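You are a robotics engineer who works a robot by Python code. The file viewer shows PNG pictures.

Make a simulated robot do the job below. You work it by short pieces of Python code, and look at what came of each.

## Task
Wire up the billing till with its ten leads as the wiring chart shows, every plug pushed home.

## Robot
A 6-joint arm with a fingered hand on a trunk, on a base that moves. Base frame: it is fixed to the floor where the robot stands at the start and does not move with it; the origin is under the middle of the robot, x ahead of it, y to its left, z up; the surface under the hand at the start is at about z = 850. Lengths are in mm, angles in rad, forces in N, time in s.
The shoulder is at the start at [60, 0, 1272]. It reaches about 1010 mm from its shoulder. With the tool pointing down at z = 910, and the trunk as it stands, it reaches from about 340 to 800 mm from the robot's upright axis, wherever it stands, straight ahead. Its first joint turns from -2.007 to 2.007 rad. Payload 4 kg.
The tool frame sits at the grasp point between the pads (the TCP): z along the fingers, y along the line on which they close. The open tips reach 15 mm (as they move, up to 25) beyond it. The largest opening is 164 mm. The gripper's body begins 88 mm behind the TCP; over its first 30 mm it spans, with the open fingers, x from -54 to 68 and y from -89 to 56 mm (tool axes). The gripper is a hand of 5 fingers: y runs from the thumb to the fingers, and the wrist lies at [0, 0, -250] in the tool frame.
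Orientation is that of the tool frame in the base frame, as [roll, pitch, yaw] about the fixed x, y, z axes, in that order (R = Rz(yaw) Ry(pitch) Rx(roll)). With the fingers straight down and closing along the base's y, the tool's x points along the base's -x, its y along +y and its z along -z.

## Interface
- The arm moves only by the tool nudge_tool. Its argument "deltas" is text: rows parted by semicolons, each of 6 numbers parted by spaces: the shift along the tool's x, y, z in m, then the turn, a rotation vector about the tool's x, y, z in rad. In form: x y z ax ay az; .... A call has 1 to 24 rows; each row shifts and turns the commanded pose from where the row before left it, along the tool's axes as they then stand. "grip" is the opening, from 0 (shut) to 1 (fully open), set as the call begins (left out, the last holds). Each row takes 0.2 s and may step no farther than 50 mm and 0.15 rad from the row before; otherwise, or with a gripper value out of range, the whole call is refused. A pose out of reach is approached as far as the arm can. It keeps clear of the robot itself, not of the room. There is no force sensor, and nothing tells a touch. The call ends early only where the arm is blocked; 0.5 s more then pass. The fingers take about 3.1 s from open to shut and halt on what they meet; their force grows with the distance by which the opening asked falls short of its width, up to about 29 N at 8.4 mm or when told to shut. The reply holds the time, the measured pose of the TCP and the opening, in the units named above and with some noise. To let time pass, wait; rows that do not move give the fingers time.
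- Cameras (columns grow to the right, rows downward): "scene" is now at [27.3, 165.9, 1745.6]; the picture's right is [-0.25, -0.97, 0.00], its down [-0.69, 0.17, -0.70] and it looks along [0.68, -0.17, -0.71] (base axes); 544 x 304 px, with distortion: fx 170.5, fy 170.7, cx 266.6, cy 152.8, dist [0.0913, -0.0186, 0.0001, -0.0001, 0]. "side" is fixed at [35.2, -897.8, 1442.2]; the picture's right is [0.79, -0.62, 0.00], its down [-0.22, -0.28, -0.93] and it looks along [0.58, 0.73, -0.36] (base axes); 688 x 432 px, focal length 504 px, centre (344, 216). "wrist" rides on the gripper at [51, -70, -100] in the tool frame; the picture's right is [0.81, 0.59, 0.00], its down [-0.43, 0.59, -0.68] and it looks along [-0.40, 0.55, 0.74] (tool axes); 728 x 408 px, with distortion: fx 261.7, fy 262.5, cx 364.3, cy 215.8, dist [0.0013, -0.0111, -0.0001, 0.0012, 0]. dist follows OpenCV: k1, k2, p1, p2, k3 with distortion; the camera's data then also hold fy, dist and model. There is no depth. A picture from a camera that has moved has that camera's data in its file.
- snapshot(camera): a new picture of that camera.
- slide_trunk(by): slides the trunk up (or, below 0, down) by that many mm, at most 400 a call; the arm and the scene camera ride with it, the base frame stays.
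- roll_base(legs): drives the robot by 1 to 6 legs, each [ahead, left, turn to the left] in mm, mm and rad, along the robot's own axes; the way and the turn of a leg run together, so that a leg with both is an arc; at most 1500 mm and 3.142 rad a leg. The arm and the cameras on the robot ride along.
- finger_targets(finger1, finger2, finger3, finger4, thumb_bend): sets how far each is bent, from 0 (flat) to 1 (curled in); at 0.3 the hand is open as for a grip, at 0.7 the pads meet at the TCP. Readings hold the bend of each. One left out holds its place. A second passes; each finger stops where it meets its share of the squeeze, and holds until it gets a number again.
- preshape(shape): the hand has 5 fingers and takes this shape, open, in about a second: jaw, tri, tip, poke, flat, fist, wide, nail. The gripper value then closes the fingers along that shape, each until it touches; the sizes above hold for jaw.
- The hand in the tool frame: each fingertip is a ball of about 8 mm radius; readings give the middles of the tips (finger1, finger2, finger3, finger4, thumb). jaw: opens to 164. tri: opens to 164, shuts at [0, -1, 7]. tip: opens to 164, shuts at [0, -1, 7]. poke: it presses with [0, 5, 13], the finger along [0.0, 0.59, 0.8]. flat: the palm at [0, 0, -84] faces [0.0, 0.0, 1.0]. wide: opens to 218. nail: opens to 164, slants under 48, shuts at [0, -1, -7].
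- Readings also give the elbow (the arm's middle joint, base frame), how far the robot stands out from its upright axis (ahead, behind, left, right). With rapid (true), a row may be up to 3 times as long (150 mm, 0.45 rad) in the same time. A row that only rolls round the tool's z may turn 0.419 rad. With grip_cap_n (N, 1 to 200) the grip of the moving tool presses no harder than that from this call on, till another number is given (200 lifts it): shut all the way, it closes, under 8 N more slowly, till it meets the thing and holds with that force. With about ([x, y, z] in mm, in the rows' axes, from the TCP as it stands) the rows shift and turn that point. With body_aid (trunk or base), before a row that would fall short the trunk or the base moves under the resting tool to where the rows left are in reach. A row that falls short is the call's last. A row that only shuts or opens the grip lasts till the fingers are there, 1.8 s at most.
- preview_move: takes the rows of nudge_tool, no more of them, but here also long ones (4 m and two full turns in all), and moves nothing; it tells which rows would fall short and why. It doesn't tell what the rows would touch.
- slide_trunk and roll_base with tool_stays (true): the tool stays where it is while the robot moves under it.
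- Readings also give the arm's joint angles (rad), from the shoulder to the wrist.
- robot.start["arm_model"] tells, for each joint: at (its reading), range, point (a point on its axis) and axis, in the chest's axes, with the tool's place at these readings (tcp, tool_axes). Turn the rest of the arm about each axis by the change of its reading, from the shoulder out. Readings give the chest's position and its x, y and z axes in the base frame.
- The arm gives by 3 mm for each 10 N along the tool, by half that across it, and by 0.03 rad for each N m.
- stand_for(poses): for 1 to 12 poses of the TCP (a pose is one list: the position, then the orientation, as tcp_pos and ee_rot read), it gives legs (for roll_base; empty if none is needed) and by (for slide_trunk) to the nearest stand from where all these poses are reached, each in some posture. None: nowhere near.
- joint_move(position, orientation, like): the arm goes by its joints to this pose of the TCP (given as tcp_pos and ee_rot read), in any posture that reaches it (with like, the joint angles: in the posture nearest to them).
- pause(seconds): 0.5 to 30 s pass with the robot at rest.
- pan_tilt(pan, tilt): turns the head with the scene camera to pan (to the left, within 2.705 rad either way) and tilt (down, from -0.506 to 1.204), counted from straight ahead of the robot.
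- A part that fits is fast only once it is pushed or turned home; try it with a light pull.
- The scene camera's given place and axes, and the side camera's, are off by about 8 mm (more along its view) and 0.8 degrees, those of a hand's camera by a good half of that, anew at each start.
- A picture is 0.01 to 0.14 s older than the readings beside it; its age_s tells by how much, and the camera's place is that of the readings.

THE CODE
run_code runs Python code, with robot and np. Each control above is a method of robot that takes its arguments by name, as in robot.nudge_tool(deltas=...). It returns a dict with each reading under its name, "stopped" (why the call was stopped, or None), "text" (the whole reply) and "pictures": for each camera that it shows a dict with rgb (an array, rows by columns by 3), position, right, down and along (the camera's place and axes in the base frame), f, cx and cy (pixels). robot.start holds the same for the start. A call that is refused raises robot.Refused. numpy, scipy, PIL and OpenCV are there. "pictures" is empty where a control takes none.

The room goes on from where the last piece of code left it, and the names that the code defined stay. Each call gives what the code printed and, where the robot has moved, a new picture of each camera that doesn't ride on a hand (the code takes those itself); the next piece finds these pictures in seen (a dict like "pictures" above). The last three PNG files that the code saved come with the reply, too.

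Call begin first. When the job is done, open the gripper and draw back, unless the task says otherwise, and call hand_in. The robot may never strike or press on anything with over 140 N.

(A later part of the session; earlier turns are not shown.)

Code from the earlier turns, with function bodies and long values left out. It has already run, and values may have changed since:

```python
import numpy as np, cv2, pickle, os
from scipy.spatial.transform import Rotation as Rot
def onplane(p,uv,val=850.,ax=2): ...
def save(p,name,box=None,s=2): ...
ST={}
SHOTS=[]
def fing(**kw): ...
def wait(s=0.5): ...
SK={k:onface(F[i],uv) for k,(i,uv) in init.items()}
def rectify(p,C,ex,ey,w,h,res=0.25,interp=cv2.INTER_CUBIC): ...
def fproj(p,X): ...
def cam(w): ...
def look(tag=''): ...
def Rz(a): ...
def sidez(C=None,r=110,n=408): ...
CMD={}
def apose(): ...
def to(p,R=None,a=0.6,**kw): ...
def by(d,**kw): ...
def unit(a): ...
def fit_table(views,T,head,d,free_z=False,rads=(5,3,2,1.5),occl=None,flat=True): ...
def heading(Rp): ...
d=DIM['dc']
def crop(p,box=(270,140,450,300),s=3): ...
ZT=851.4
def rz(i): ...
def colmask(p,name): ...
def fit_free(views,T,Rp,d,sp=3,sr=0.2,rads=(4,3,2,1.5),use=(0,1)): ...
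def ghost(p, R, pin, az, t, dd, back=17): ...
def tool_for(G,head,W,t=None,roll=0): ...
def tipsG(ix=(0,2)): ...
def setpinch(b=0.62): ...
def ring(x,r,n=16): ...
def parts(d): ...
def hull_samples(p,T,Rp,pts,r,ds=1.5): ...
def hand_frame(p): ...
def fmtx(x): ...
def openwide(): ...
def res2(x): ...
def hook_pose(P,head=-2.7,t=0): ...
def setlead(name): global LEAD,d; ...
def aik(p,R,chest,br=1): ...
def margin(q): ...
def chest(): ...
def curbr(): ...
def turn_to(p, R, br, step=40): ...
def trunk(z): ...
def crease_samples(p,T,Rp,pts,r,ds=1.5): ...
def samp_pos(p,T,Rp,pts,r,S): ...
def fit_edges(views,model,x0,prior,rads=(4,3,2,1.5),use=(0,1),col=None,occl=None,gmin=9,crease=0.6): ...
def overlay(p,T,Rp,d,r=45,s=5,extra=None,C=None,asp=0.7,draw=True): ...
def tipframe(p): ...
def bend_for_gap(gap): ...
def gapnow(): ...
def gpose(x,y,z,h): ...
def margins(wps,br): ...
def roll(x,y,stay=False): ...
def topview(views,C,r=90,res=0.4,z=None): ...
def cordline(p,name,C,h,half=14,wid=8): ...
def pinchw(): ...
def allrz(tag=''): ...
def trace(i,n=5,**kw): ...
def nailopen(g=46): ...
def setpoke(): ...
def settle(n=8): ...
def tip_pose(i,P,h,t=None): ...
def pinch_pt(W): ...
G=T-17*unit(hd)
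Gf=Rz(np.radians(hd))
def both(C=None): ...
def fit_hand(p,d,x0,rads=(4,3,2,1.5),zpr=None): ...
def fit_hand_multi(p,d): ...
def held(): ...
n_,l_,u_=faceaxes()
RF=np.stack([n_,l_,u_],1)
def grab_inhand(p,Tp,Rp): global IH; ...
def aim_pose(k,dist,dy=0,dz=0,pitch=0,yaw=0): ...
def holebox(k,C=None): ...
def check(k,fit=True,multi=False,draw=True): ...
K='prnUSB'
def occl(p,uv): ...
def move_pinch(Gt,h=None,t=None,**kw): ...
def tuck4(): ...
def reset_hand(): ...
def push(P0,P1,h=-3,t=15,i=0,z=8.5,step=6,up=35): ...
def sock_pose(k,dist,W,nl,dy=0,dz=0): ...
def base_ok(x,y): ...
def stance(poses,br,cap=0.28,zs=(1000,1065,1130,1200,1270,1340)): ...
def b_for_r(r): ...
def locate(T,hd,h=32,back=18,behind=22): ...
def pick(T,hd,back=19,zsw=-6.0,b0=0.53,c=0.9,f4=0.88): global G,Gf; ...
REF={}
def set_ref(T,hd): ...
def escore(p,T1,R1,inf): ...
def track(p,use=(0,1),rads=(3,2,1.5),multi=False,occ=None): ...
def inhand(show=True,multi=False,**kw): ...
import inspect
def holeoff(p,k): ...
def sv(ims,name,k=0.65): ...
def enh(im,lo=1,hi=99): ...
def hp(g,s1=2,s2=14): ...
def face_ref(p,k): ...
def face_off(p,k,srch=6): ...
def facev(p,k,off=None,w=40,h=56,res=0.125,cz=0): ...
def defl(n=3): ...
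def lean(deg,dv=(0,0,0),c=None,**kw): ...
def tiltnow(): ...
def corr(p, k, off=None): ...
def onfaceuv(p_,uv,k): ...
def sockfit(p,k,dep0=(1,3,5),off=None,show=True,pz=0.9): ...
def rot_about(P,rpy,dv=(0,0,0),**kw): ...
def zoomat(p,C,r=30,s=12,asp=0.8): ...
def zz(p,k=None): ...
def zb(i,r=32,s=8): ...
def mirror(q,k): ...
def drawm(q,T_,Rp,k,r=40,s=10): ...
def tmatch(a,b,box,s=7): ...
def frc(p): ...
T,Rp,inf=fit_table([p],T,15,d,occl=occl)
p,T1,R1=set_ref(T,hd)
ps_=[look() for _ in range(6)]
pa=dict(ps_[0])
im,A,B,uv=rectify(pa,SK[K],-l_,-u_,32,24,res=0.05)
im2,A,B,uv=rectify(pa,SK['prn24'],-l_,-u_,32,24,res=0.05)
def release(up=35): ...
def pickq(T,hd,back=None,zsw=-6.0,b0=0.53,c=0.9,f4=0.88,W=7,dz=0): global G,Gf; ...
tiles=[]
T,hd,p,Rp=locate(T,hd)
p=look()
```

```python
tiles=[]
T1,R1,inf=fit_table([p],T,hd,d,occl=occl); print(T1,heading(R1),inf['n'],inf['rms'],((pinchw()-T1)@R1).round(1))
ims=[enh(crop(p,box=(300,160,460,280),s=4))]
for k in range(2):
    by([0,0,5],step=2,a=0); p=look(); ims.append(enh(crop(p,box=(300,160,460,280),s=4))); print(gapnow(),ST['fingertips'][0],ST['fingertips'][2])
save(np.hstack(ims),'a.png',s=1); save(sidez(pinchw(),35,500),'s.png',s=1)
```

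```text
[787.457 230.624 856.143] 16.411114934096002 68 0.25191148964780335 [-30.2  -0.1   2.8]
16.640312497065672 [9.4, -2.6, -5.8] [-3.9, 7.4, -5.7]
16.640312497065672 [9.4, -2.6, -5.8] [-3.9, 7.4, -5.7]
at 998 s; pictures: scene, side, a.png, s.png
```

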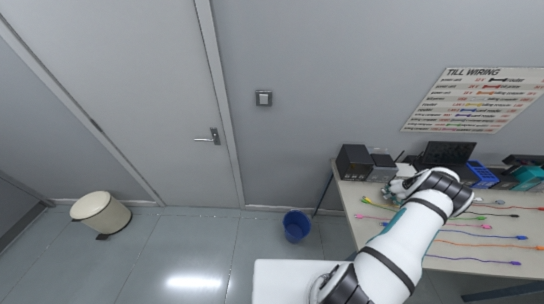

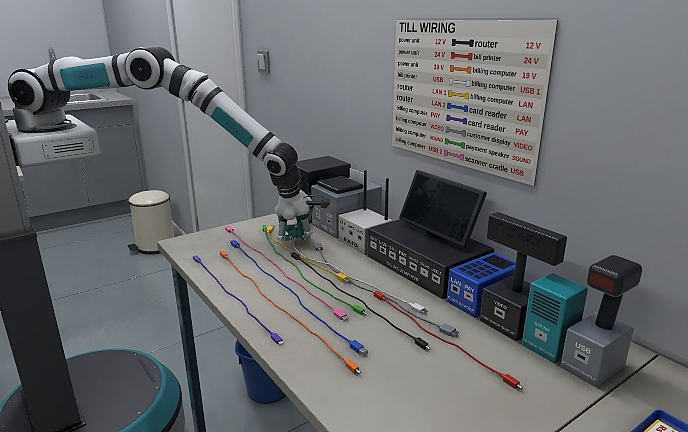

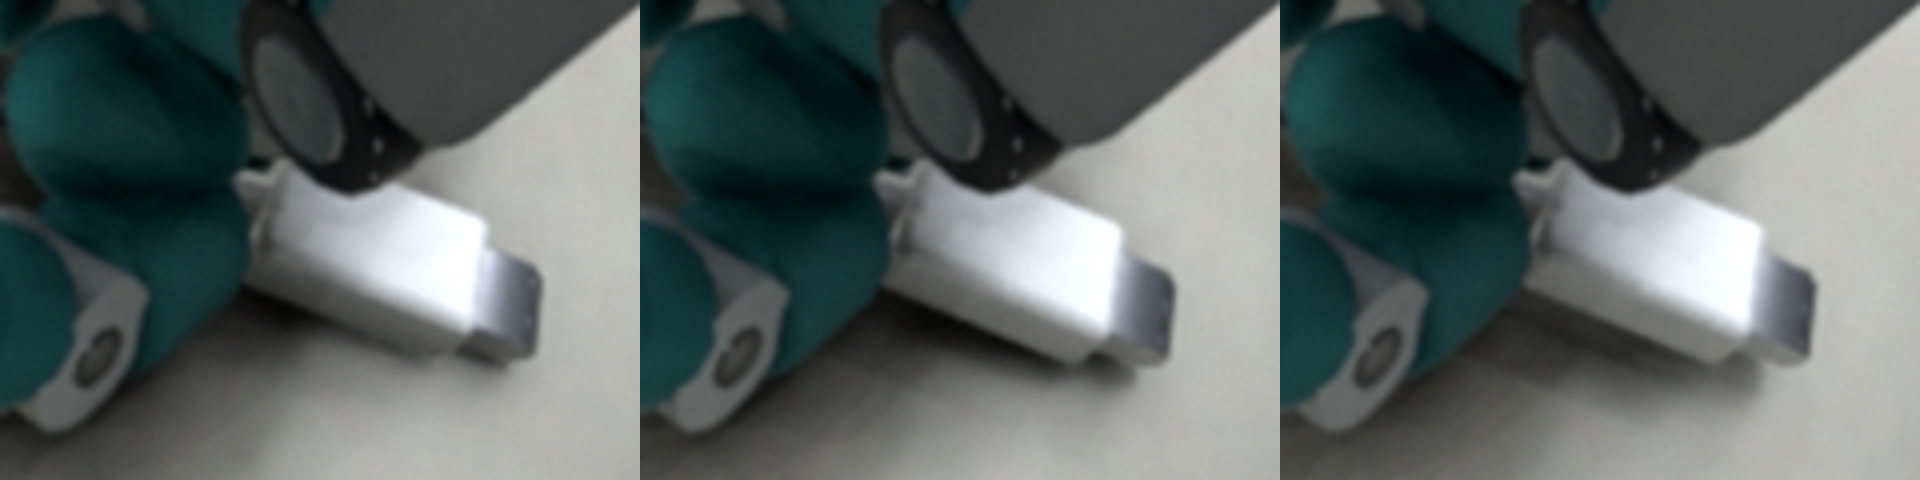

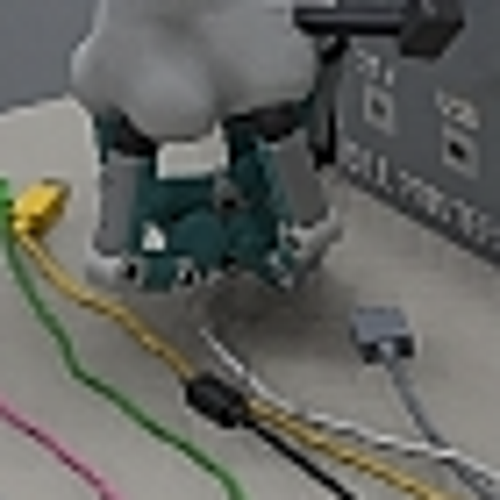

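```python
def set_ref(T,hd,p=None):
    p=look() if p is None else p; best=None
    for da in (-2,0,2,4):
        for dl in (-2,0,2):
            T1,R1,inf=fit_table([p],T+da*unit(hd)+dl*unit(hd+90),hd,d,occl=occl,rads=(3,2,1.5)); sc=escore(p,T1,R1,inf)
            if best is None or sc>best[0]: best=(sc,T1,R1,inf)
    _,T1,R1,inf=best; O,Rg,ro,ya,gap=tipframe(p)
    x=np.r_[(T1-O)@R1,Rot.from_matrix(Rg.T@R1).as_euler('xyz')]
    REF.update(x=x,O=(O-p['tcp'])@p['R'],ro=ro,ya=ya,tips=p['tips'].copy(),p=p); print('ref',fmtx(x),'n',inf['n'],round(inf['rms'],2),'tips roll,yaw',np.degrees([ro,ya]).round(1))
    REF['cur']=np.r_[np.zeros(3),x[3:]]; tiles.append(overlay(p,T1,R1,d,r=40,s=4)); grab_inhand(p,T1,R1); return p,T1,R1
def inhand(show=True,multi=False,p=None,**kw):
    p=look() if p is None else p; x,(Tp,Rp),inf,dO=track(p,multi=multi,**kw); tip=Tp+Rp@[d['nl'],0,0]; tf=tipframe(p)
    print('inhand',fmtx(x),'n',inf['n'],round(inf['rms'],2),'tip(tool)',((tip-p['tcp'])@p['R']).round(1),'gap',round(tf[4],1))
    if show: tiles.append(overlay(p,Tp,Rp,d,r=40,s=4))
    return p,Tp,Rp
tiles=[]
set_ref(T,hd,cam(SHOTS[-3]))
p,Tp,Rp=inhand(); grab_inhand(p,Tp,Rp)
by([0,0,25],step=5,a=0.5)
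to(*aim_pose(K,40,0,2,pitch=0),step=6,a=0.7); print(gapnow(),tiltnow())
p,Tp,Rp=inhand(multi=True); grab_inhand(p,Tp,Rp); print(holeoff(p,K))
sv(tiles,'a.png',0.9); save(p['rgb'],'c.png')
```

```text
ref [36.2  0.1 -2.9  0.1 -0.4  2. ] n 121 0.31 tips roll,yaw [-0.6  0.8]
inhand [ 0.1 -0.1  0.  -1.8  1.3  2.1] n 126 0.25 tip(tool) [-23.1 -30.6  10.4] gap 16.6
16.640312497065672 17.4
inhand [ 0.6  0.3  0.  -0.7  2.6  3.3] n 127 0.21 tip(tool) [-24.2 -29.8  11.4] gap 16.6
(array([-0.  ,  0.88, -0.88]), 0.99)
at 1000 s; pictures: scene, side, a.png, c.png
```

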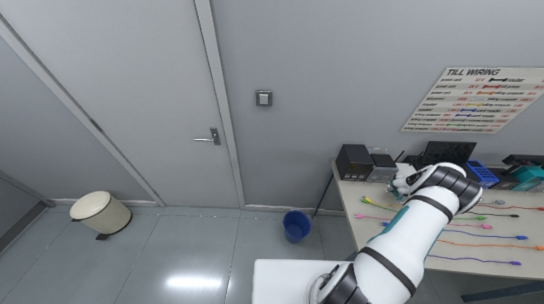

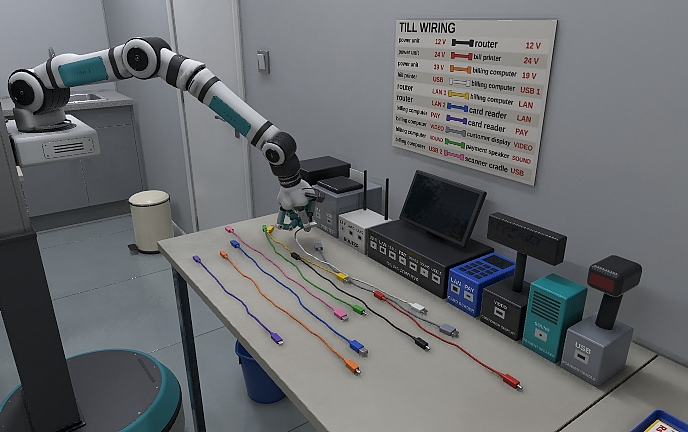

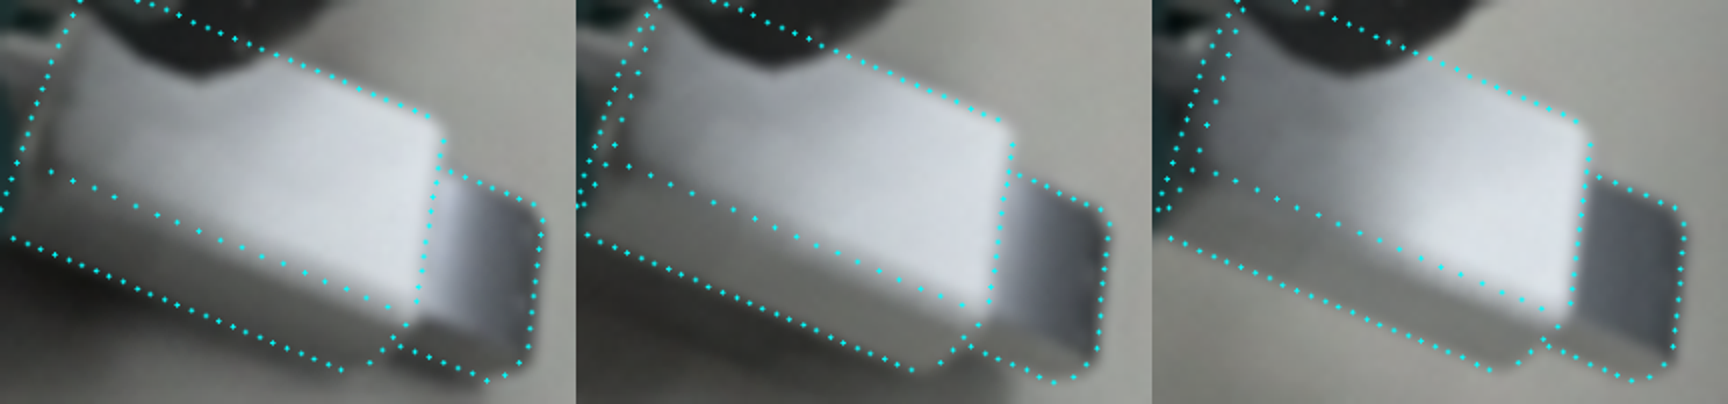

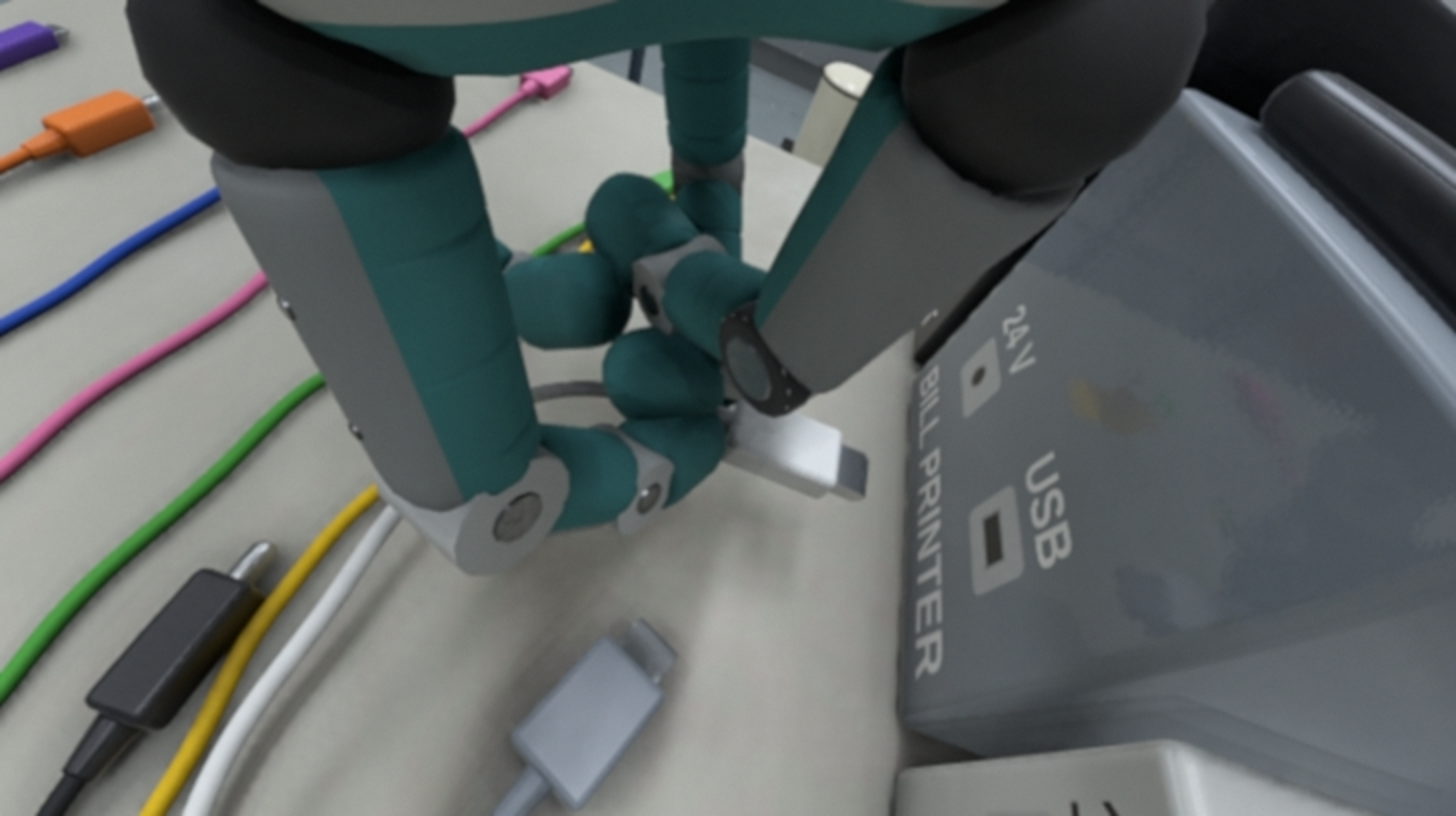

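```python
def inhand_rigid():
    x=np.r_[np.zeros(3),REF['x'][3:]]; q=REF['p']; O,Rg,ro,ya,gap=tipframe(q); Rp=Rg@Rot.from_euler('xyz',x[3:]).as_matrix(); Tp=O+Rp@REF['x'][:3]
    return ((Tp+Rp@[d['nl'],0,0]-q['tcp'])@q['R'],q['R'].T@Rp)
IH0=inhand_rigid(); print(IH0[0].round(1),IH[0].round(1))
def relhole(p,k,Tp,Rp,off=None):
    q=corr(p,k,off); w=q['tcp']-p['tcp']; tip=Tp+Rp@[d['nl'],0,0]+w; return (tip-SK[k])@RF,Rot.from_matrix(RF.T@Rp).as_euler('xyz',degrees=True)
tiles=[]; fv=[]
IH=((IH[0]+IH0[0])/2,IH[1]@Rot.from_rotvec(0.5*Rot.from_matrix(IH[1].T@IH0[1]).as_rotvec()).as_matrix())
to(*aim_pose(K,22,0.8,-0.5,pitch=-2),step=5,a=0.5); to(*aim_pose(K,12,0.8,-0.5,pitch=-2),step=4,a=0.4)
p,Tp,Rp=inhand(); print(holeoff(p,K),face_off(p,K),[a.round(1) for a in relhole(p,K,Tp,Rp)],tiltnow())
to(*aim_pose(K,4,0.8,-0.5,pitch=-2),step=2,a=0)
p,Tp,Rp=inhand(); print([a.round(1) for a in relhole(p,K,Tp,Rp)],defl(1)[0]); fv.append(facev(p,K)); a0=p; ims=[zoomat(p,SK[K],32,8)]
to(*aim_pose(K,0.5,0.8,-0.5,pitch=-2),step=1.5,a=0)
p,Tp,Rp=inhand(); print([a.round(1) for a in relhole(p,K,Tp,Rp)],defl(1)[0]); fv.append(facev(p,K)); ims.append(zoomat(p,SK[K],32,8))
save(np.hstack(ims),'a.png',s=1); save(np.hstack(fv),'b.png',s=1)
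```

```text
[-23.4 -30.8   9. ] [-24.2 -29.8  11.4]
inhand [0.8 0.2 0.  2.4 3.6 3.5] n 116 0.26 tip(tool) [-24.3 -29.5  12.2] gap 16.6
(array([-0.  ,  1.07, -0.62]), 0.98) (array([ 0.  ,  0.75, -0.5 ]), 0.91) [array([-10.8,   1.7,  -3.8]), array([2.7, 0.6, 0.9])] 19.0
inhand [ 0.4  0.  -0.1  1.3  2.2  2.9] n 115 0.24 tip(tool) [-23.8 -30.   11.1] gap 16.6
[array([-4.9,  0. , -0.5]), array([ 1.7, -0.8,  0.3])] [-1.8 -0.5  0.9]
  face off [ 1.5 -1.5] 0.9
inhand [ 0.  -0.5 -0.3  1.   0.3  2.8] n 117 0.21 tip(tool) [-23.4 -30.5   9.9] gap 16.6
[array([-0.5,  0.2, -0.2]), array([ 1.2, -2.7,  0.2])] [-0.2  0.7  0.5]
  face off [ 1.5 -0.5] 0.92
at 1005 s; pictures: scene, side, a.png, b.png
```

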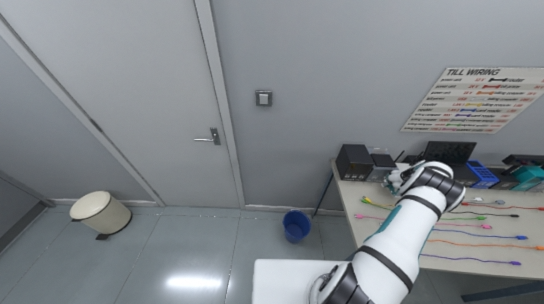

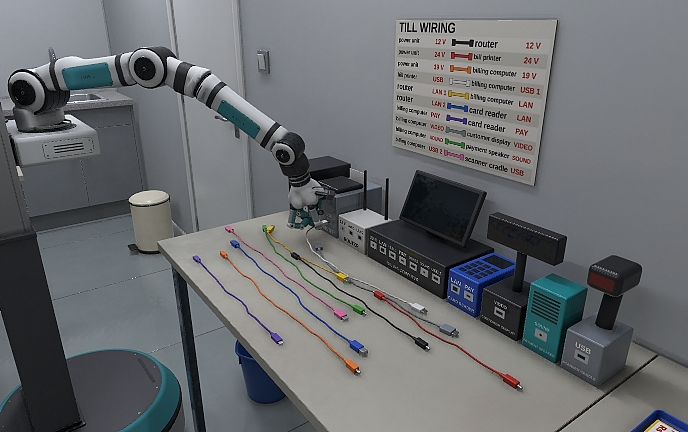

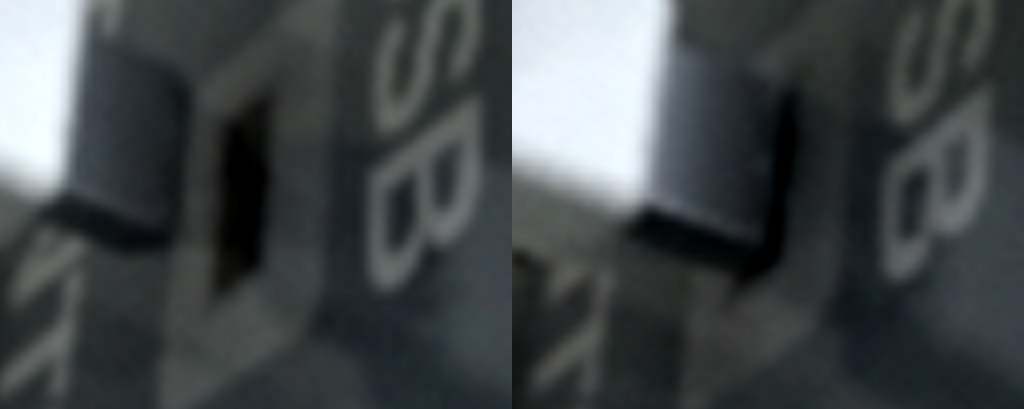

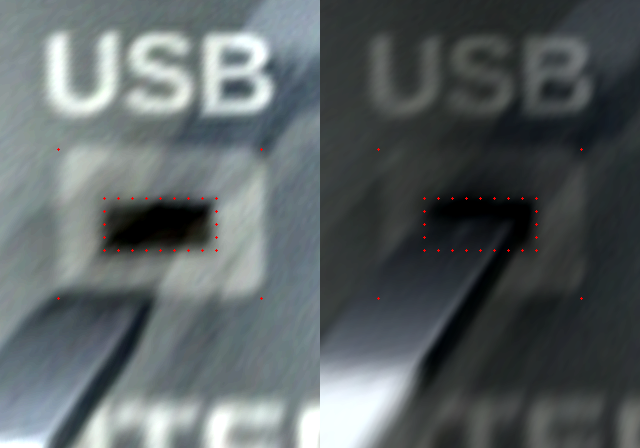

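```python
def sockfit(p,k,dep0=(1,3,5),off=None,show=True,yaws=(-.06,0,.06)):
    q=corr(p,k,off); tt=q['tcp']+q['tips']@q['R'].T; Pc=(tt[0]+tt[2])/2; e0=-REF['x'][:3]
    def model(x,p_):
        Rp=RF@Rot.from_euler('xyz',x[3:]).as_matrix(); return SK[k]+RF@x[:3]-Rp@[d['nl'],0,0],Rp,d
    def prior(x):
        T_,Rp,_=model(x,q); e=(Pc-T_)@Rp
        return np.r_[(x[0]-4)/8,x[1:3]/0.4,x[3]/.06,x[4]/.15,x[5]/.15,(e[1]-e0[1])/1.2,(e[2]-e0[2])/1.5]
    def occ(p_,uv):
        if len(uv)==0: return np.zeros(0,bool)
        return occl(p_,uv)|(onfaceuv(p_,uv,k)[:,2]>-d['nh']/2-2.5)
    best=None
    for d0 in dep0:
        for ya in yaws:
            x,inf=fit_edges([q],model,np.array([d0,0,0,0,0,ya]),prior,rads=(3,2,1.5),occl=occ,use=(0,1)); sc=escore(q,*model(x,q)[:2],inf)
            if best is None or sc>best[0]: best=(sc,x,inf)
    sc,x,inf=best; T_,Rp,_=model(x,q); print('  sock: depth,dy,dz',x[:3].round(1),'rpy',np.degrees(x[3:]).round(1),'n',inf['n'],round(inf['rms'],2),'pinch in plug',((Pc-T_)@Rp).round(1))
    if show: tiles.append(overlay(q,T_,Rp,d,r=48,s=4,C=SK[k]-n_*16,extra=holebox(k),asp=0.7))
    return x
tiles=[]; dep=0
for k in range(4):
    by(2*n_,step=1,a=0); p=look(); x=sockfit(p,K,dep0=(dep,dep+2)); dep=x[0]; print(defl(1),frc(p),round(gapnow(),1))
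save(np.vstack([np.hstack(tiles[:2]),np.hstack(tiles[2:])]),'a.png',s=2)
```

```text
sock: depth,dy,dz [-0.2  0.2  0.2] rpy [ 1.3 -2.6  0.9] n 107 0.23 pinch in plug [-36.    0.3   3.1]
(array([-2.1,  1.1,  1.1]), array([-0.03,  0.07, -0.03])) [-0.2 -1.  -0.9 -1. ] 15.2
  sock: depth,dy,dz [0.6 0.2 0.2] rpy [ 0.7 -4.   0.9] n 101 0.23 pinch in plug [-35.6   0.6   3.2]
(array([-1.9,  0.4, -0.6]), array([0.05, 0.09, 0.07])) [-1.5 -0.6 -1.7 -2.1] 16.2
  sock: depth,dy,dz [0.7 0.1 0.1] rpy [-1.5 -3.   0.8] n 93 0.2 pinch in plug [-34.9   0.9   3.2]
(array([-2.4,  1.3,  0.2]), array([0.09, 0.09, 0.1 ])) [-3.4 -1.3 -2.7 -3.2] 15.9
  sock: depth,dy,dz [ 0.8 -0.   0.1] rpy [-0.4 -5.2 -0. ] n 97 0.24 pinch in plug [-34.2   0.7   3.7]
(array([-3.7,  1.8,  0.5]), array([ 0.08,  0.02, -0.01])) [-4.7 -1.  -3.  -2.4] 15.3
at 1007 s; pictures: scene, side, a.png
```

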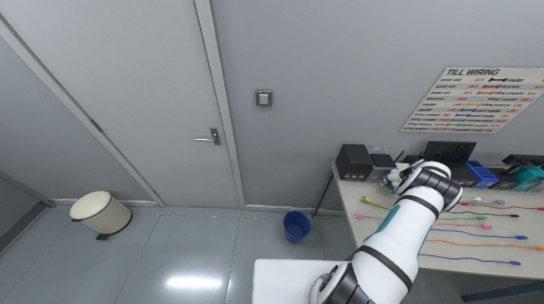

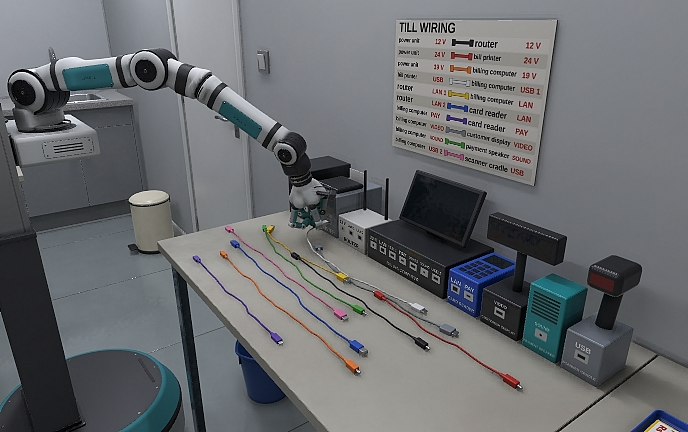

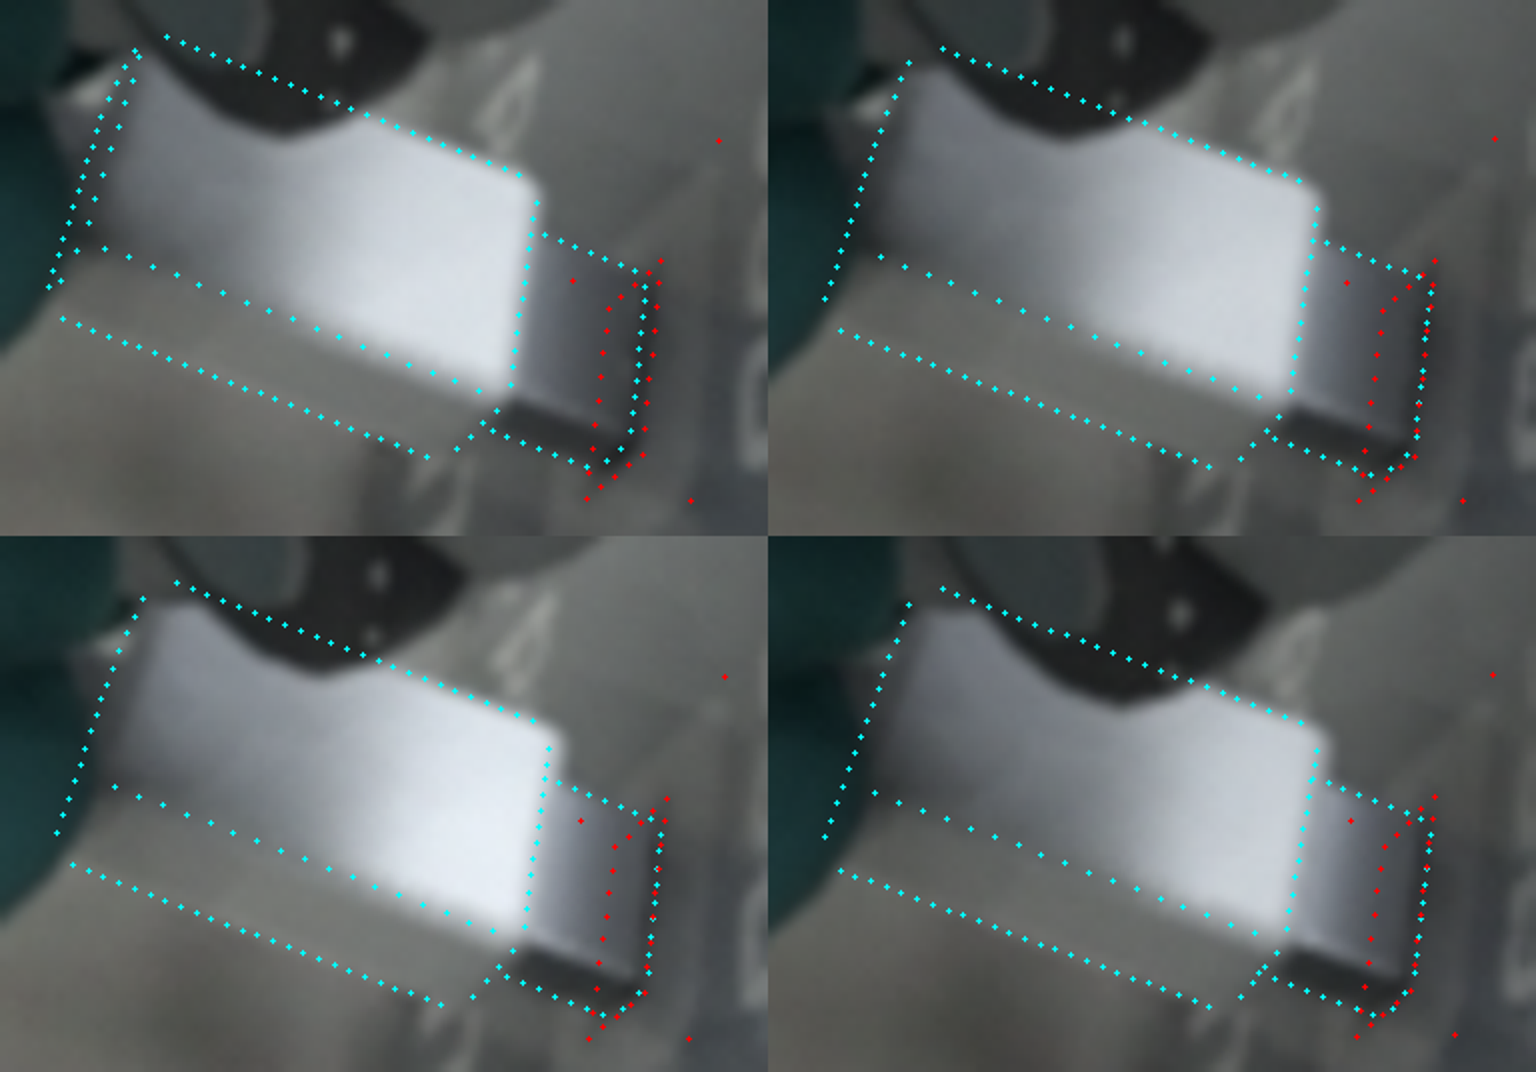

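```python
def avglook(n=5):
    ps_=[look() for _ in range(n)]; pa=dict(ps_[0]); pa['rgb']=np.mean([a['rgb'] for a in ps_],0).round().astype(np.uint8); return pa
def facez(p,k,off=None,w=30,h=30,res=0.05,hi=75):
    if off is None: off,sc=face_off(p,k)
    C=SK[k]+RF@off; im,A,B,uv=rectify(p,C,-l_,-u_,w,h,res=res); im=np.ascontiguousarray(enh(im,0.5,hi))
    for a,b in ((6.7,2.8),(12.7,9.2)):
        for s in(-1,1):
            for t in(-1,1): cv2.drawMarker(im,(int((w/2-s*a)/res),int((h/2-t*b)/res)),(255,0,0),cv2.MARKER_CROSS,9,1)
    return im
pa=avglook(8)
save(np.hstack([facez(cam(SHOTS[-14]),K),facez(cam(SHOTS[-13]),K),facez(pa,K)]),'a.png',s=1)
u=fproj(pa,SK[K][None])[0]; M=np.array([[16,0,16*(28-u[0])],[0,16,16*(20-u[1])]]); save(enh(cv2.warpAffine(pa['rgb'],M,(800,640),flags=cv2.INTER_CUBIC),0.5,80),'b.png',s=1)
```

```text
at 1007 s; pictures: a.png, b.png
```

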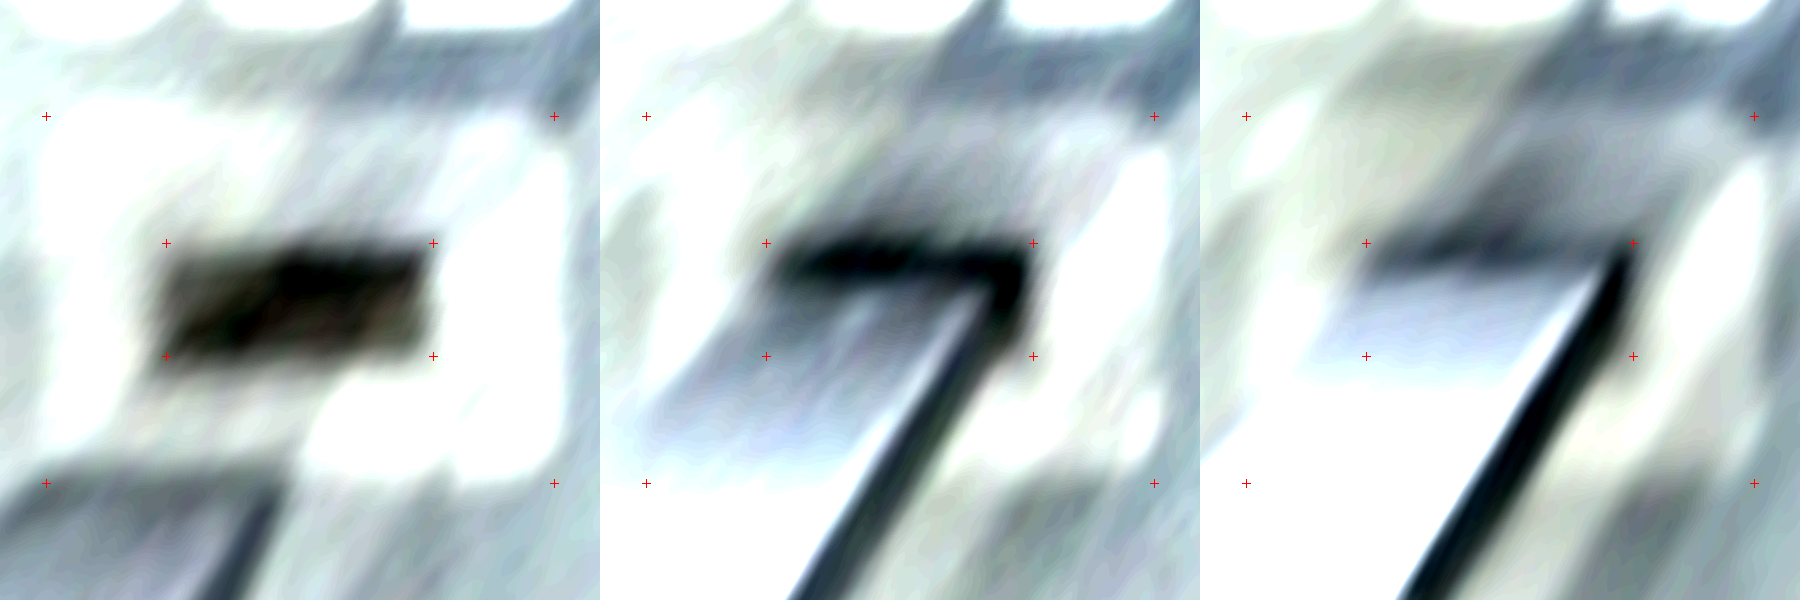

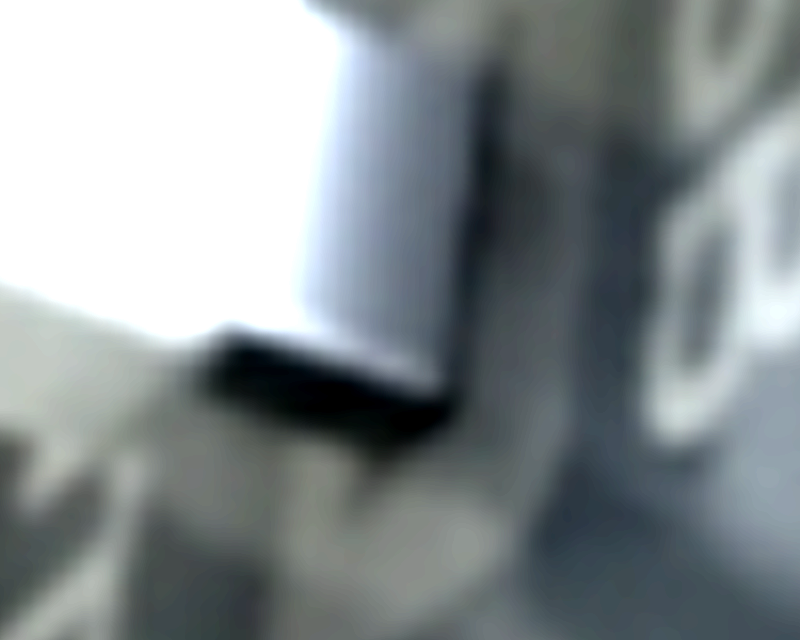

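```python
tiles=[]
by(2*u_,step=1,a=0); p=look(); x=sockfit(p,K,dep0=(dep,dep+2)); dep=x[0]; print(defl(1),frc(p),round(gapnow(),1))
for k in range(3):
    by(2*n_,step=1,a=0); p=look(); x=sockfit(p,K,dep0=(dep,dep+2,dep+4,dep+6)); dep=x[0]; e=defl(1); print(e,frc(p),round(gapnow(),1),ST['fingertips'][0],ST['fingertips'][2])
    if abs(np.degrees(x[4]))>10 or e[0][0]<-7: break
while len(tiles)<4: tiles.append(tiles[0]*0)
save(np.vstack([np.hstack(tiles[:2]),np.hstack(tiles[2:])]),'a.png',s=1.5); save(p['rgb'],'c.png')
```

```text
sock: depth,dy,dz [ 1.5 -0.  -0. ] rpy [-1.3 -3.4 -0.9] n 83 0.23 pinch in plug [-34.2   0.6   3.3]
(array([-2.7,  1.6, -1. ]), array([0.03, 0.04, 0.01])) [-4.8 -1.2 -3.1 -2.7] 15.7
  sock: depth,dy,dz [ 2.2 -0.   0. ] rpy [-1.  -2.9 -0.3] n 91 0.25 pinch in plug [-33.6   0.6   3.5]
(array([-2.7,  0.9, -0.2]), array([ 0.09,  0.22, -0.03])) [-5.5 -1.5 -3.5 -2.7] 15.7 [10.5, -0.8, -4.5] [-1.7, 8.9, -6.3]
  sock: depth,dy,dz [ 2.1 -0.3 -0.1] rpy [-0.4 -3.7  0.5] n 83 0.27 pinch in plug [-33.9   0.8   3.7]
(array([-4.5,  0.8, -0.3]), array([0.11, 0.19, 0.04])) [ nan  nan -4.4 -3.8] 16.0 [11.3, 0.0, -5.0] [-0.9, 10.3, -5.9]
  sock: depth,dy,dz [2.3 0.1 0.2] rpy [-1.2 -3.9 -0.6] n 84 0.25 pinch in plug [-33.1   0.7   3.7]
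(array([-4.4,  0.8, -0.3]), array([ 0.15,  0.22, -0.01])) [ nan  nan -5.1 -5.9] 16.0 [11.3, 0.0, -5.0] [-0.9, 10.3, -5.9]
at 1010 s; pictures: scene, side, a.png, c.png
```

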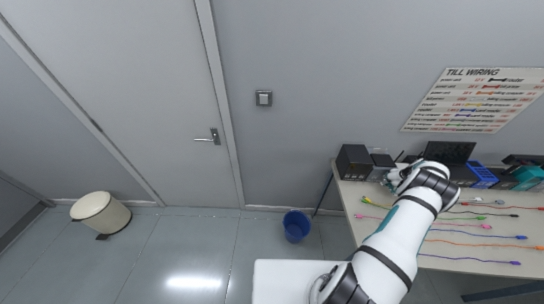

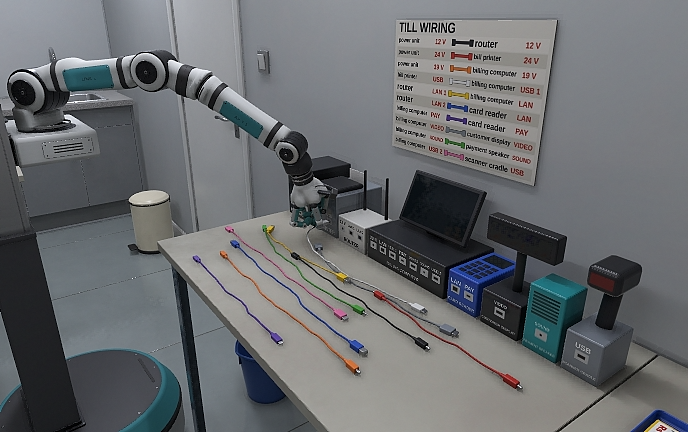

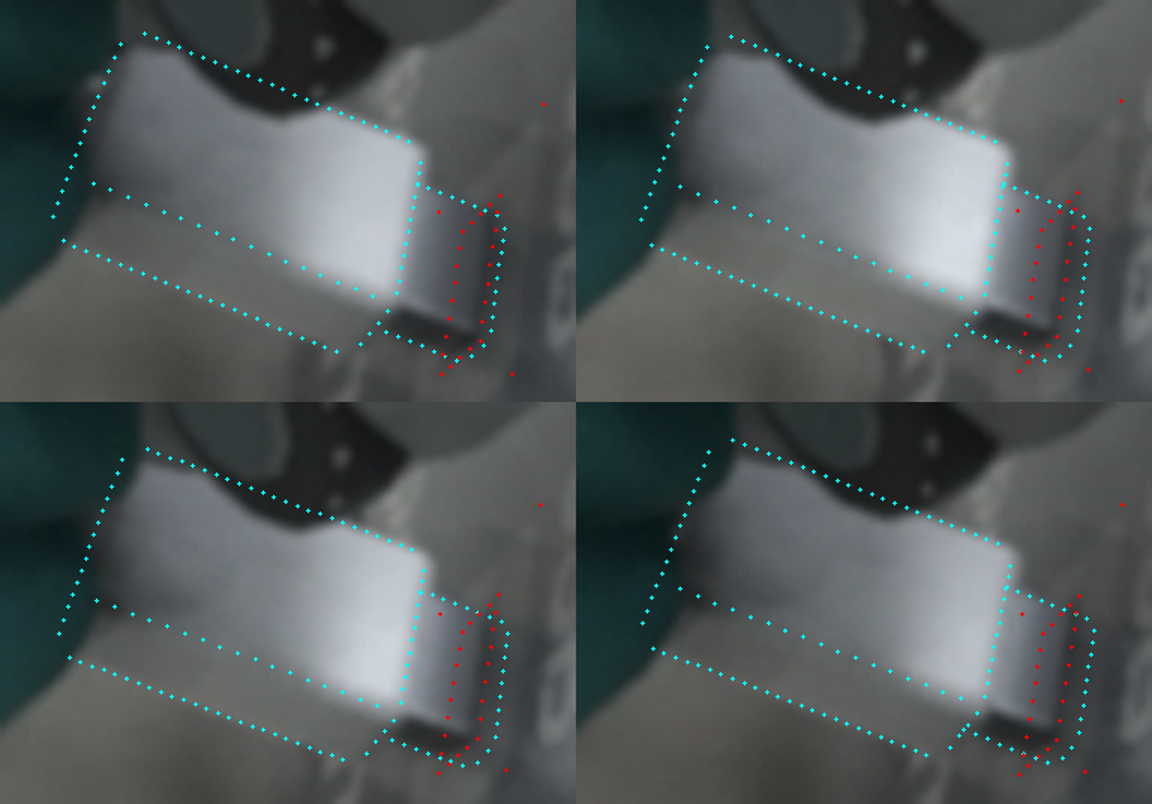

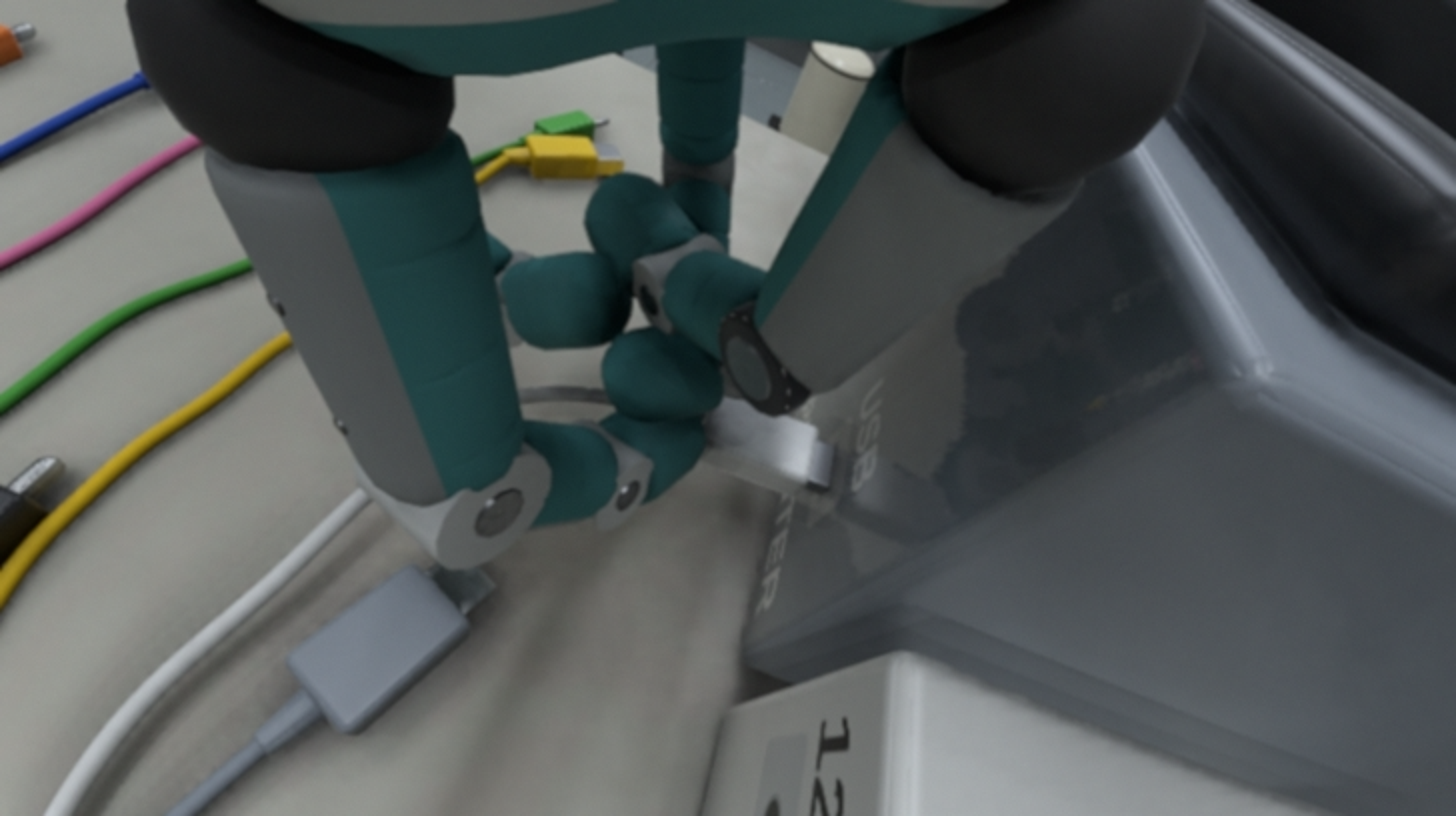

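```python
tiles=[]
def rep(tag='',ds=(0,2,4)):
    global dep,p,x
    p=look(); print(tag,end=''); x=sockfit(p,K,dep0=[dep+a for a in ds],yaws=(-.04,.04)); dep=x[0]; e=defl(1); print('     defl',e[0],e[1],'gap',round(gapnow(),1)); return x
by(2.5*u_,step=1,a=0); rep('up')
by(2*l_,step=1,a=0); rep('left')
by(-4*l_,step=1,a=0); rep('right')
by(2*l_,step=1,a=0); rot_about(SK[K],[4,0,0],step=1); rep('roll+')
rot_about(SK[K],[-8,0,0],step=1); rep('roll-')
rot_about(SK[K],[4,0,0],step=1); rep('roll0')
save(np.vstack([np.hstack(tiles[:3]),np.hstack(tiles[3:])]),'a.png',s=1.4)
```

```text
up  sock: depth,dy,dz [ 3.3 -0.   0.1] rpy [-1.1 -2.1 -0.7] n 77 0.23 pinch in plug [-34.1   1.    3.9]
     defl [-3.7  1.3 -1. ] [ 0.11  0.29 -0.01] gap 15.5
left  sock: depth,dy,dz [ 3.5 -0.   0. ] rpy [-1.7 -0.1 -3.3] n 90 0.2 pinch in plug [-34.5   1.    3.3]
     defl [-3.6  1.7  0.1] [0.13 0.26 0.  ] gap 15.5
right  sock: depth,dy,dz [ 3.6 -0.3 -0. ] rpy [-1.1  0.5  0.6] n 86 0.22 pinch in plug [-33.8   0.5   3.6]
     defl [-3.8  2.1  0.1] [0.12 0.18 0.06] gap 16.4
roll+  sock: depth,dy,dz [ 3.7 -0.2 -0.1] rpy [-0.1  0.3 -1.5] n 89 0.17 pinch in plug [-33.9   0.5   3.2]
     defl [-3.6  0.9 -0.6] [ 0.06  0.05 -0.19] gap 15.7
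roll-  sock: depth,dy,dz [ 4.  -0.1  0.1] rpy [-0.8 -1.8 -0.4] n 81 0.2 pinch in plug [-33.8   0.7   4.4]
     defl [-3.9  0.7 -0.7] [ 0.13  0.11 -0.22] gap 16.9
roll0  sock: depth,dy,dz [ 4.  -0.2  0. ] rpy [-0.3 -0.3 -0.4] n 83 0.21 pinch in plug [-33.7   0.4   3.4]
     defl [-3.   0.4 -0.5] [-0.27  0.01 -0.07] gap 16.9
at 1017 s; pictures: scene, side, a.png
```

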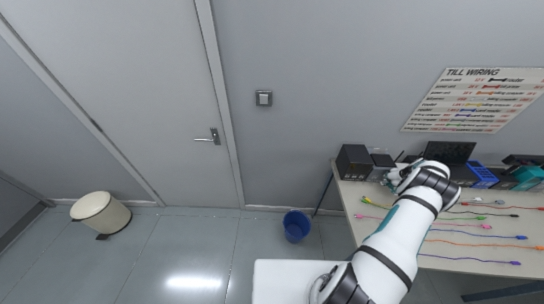

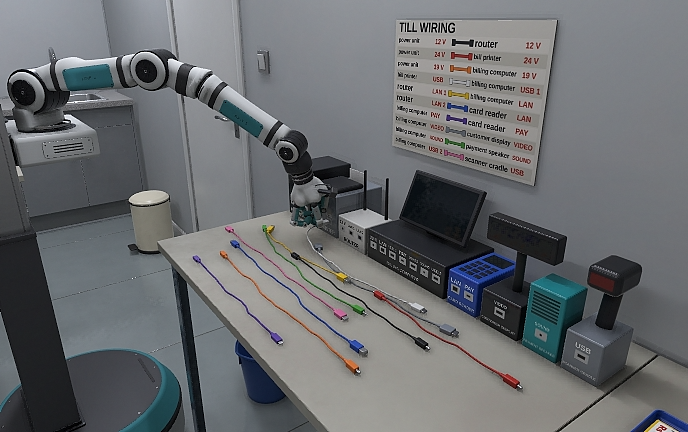

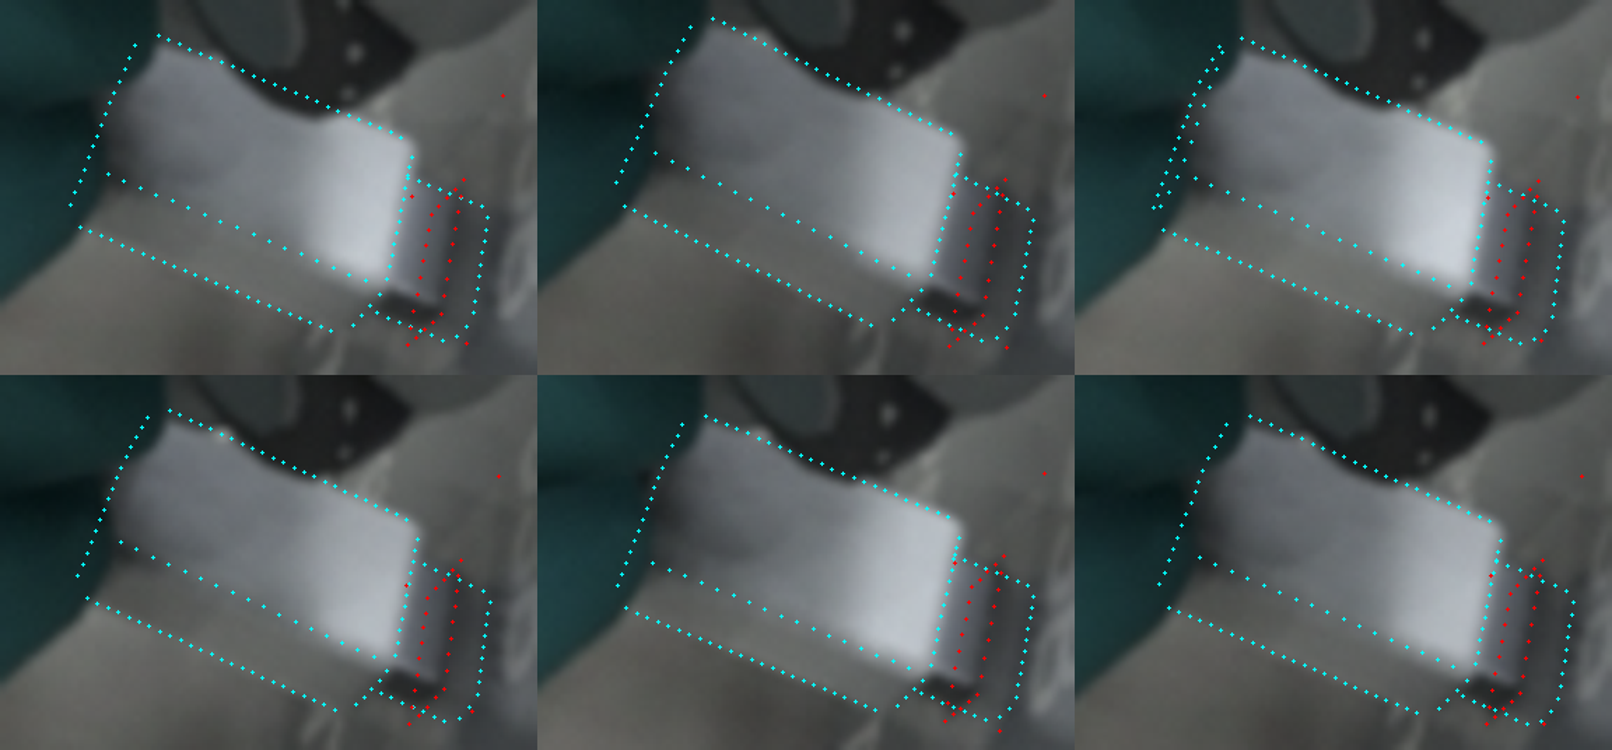

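```python
tiles=[]
lean(5,(0,0,-0.5),step=1); rep('lean')
for k in range(5):
    by(2*n_,step=1,a=0); rep('push',ds=(0,1.5,3))
    if dep>7.9 or defl(1)[0][0]<-7: break
while len(tiles)<6: tiles.append(tiles[0]*0)
save(np.vstack([np.hstack(tiles[:3]),np.hstack(tiles[3:])]),'a.png',s=1.4); save(p['rgb'],'c.png')
```

```text
lean  sock: depth,dy,dz [ 4.7 -0.3 -0.1] rpy [ 1.9  0.5 -0.2] n 88 0.26 pinch in plug [-34.3   0.6   3.1]
     defl [-3.6  1.5  0.8] [-0.03  0.19 -0.15] gap 16.9
push  sock: depth,dy,dz [ 4.2 -0.3 -0.1] rpy [ 1.4  0.6 -1.2] n 56 0.24 pinch in plug [-32.1   0.7   3.3]
     defl [-3.8  1.7  0.3] [-0.01  0.18 -0.13] gap 16.0
push  sock: depth,dy,dz [ 4.7 -0.2 -0. ] rpy [ 1.8  1.3 -0.8] n 53 0.21 pinch in plug [-31.9   0.9   3.4]
     defl [-4.4  0.4  0.4] [-0.02  0.15 -0.18] gap 16.0
push  sock: depth,dy,dz [ 7.5 -0.1  0. ] rpy [2.1 2.1 1.4] n 56 0.24 pinch in plug [-34.6   1.1   3.1]
     defl [-5.   0.4  1.7] [ 0.02  0.12 -0.16] gap 17.1
push  sock: depth,dy,dz [10.  -0.2 -0.1] rpy [1.2 0.7 1.2] n 62 0.25 pinch in plug [-36.    1.4   3.3]
     defl [-7.   0.4  1. ] [-0.04  0.17 -0.14] gap 15.9
at 1020 s; pictures: scene, side, a.png, c.png
```

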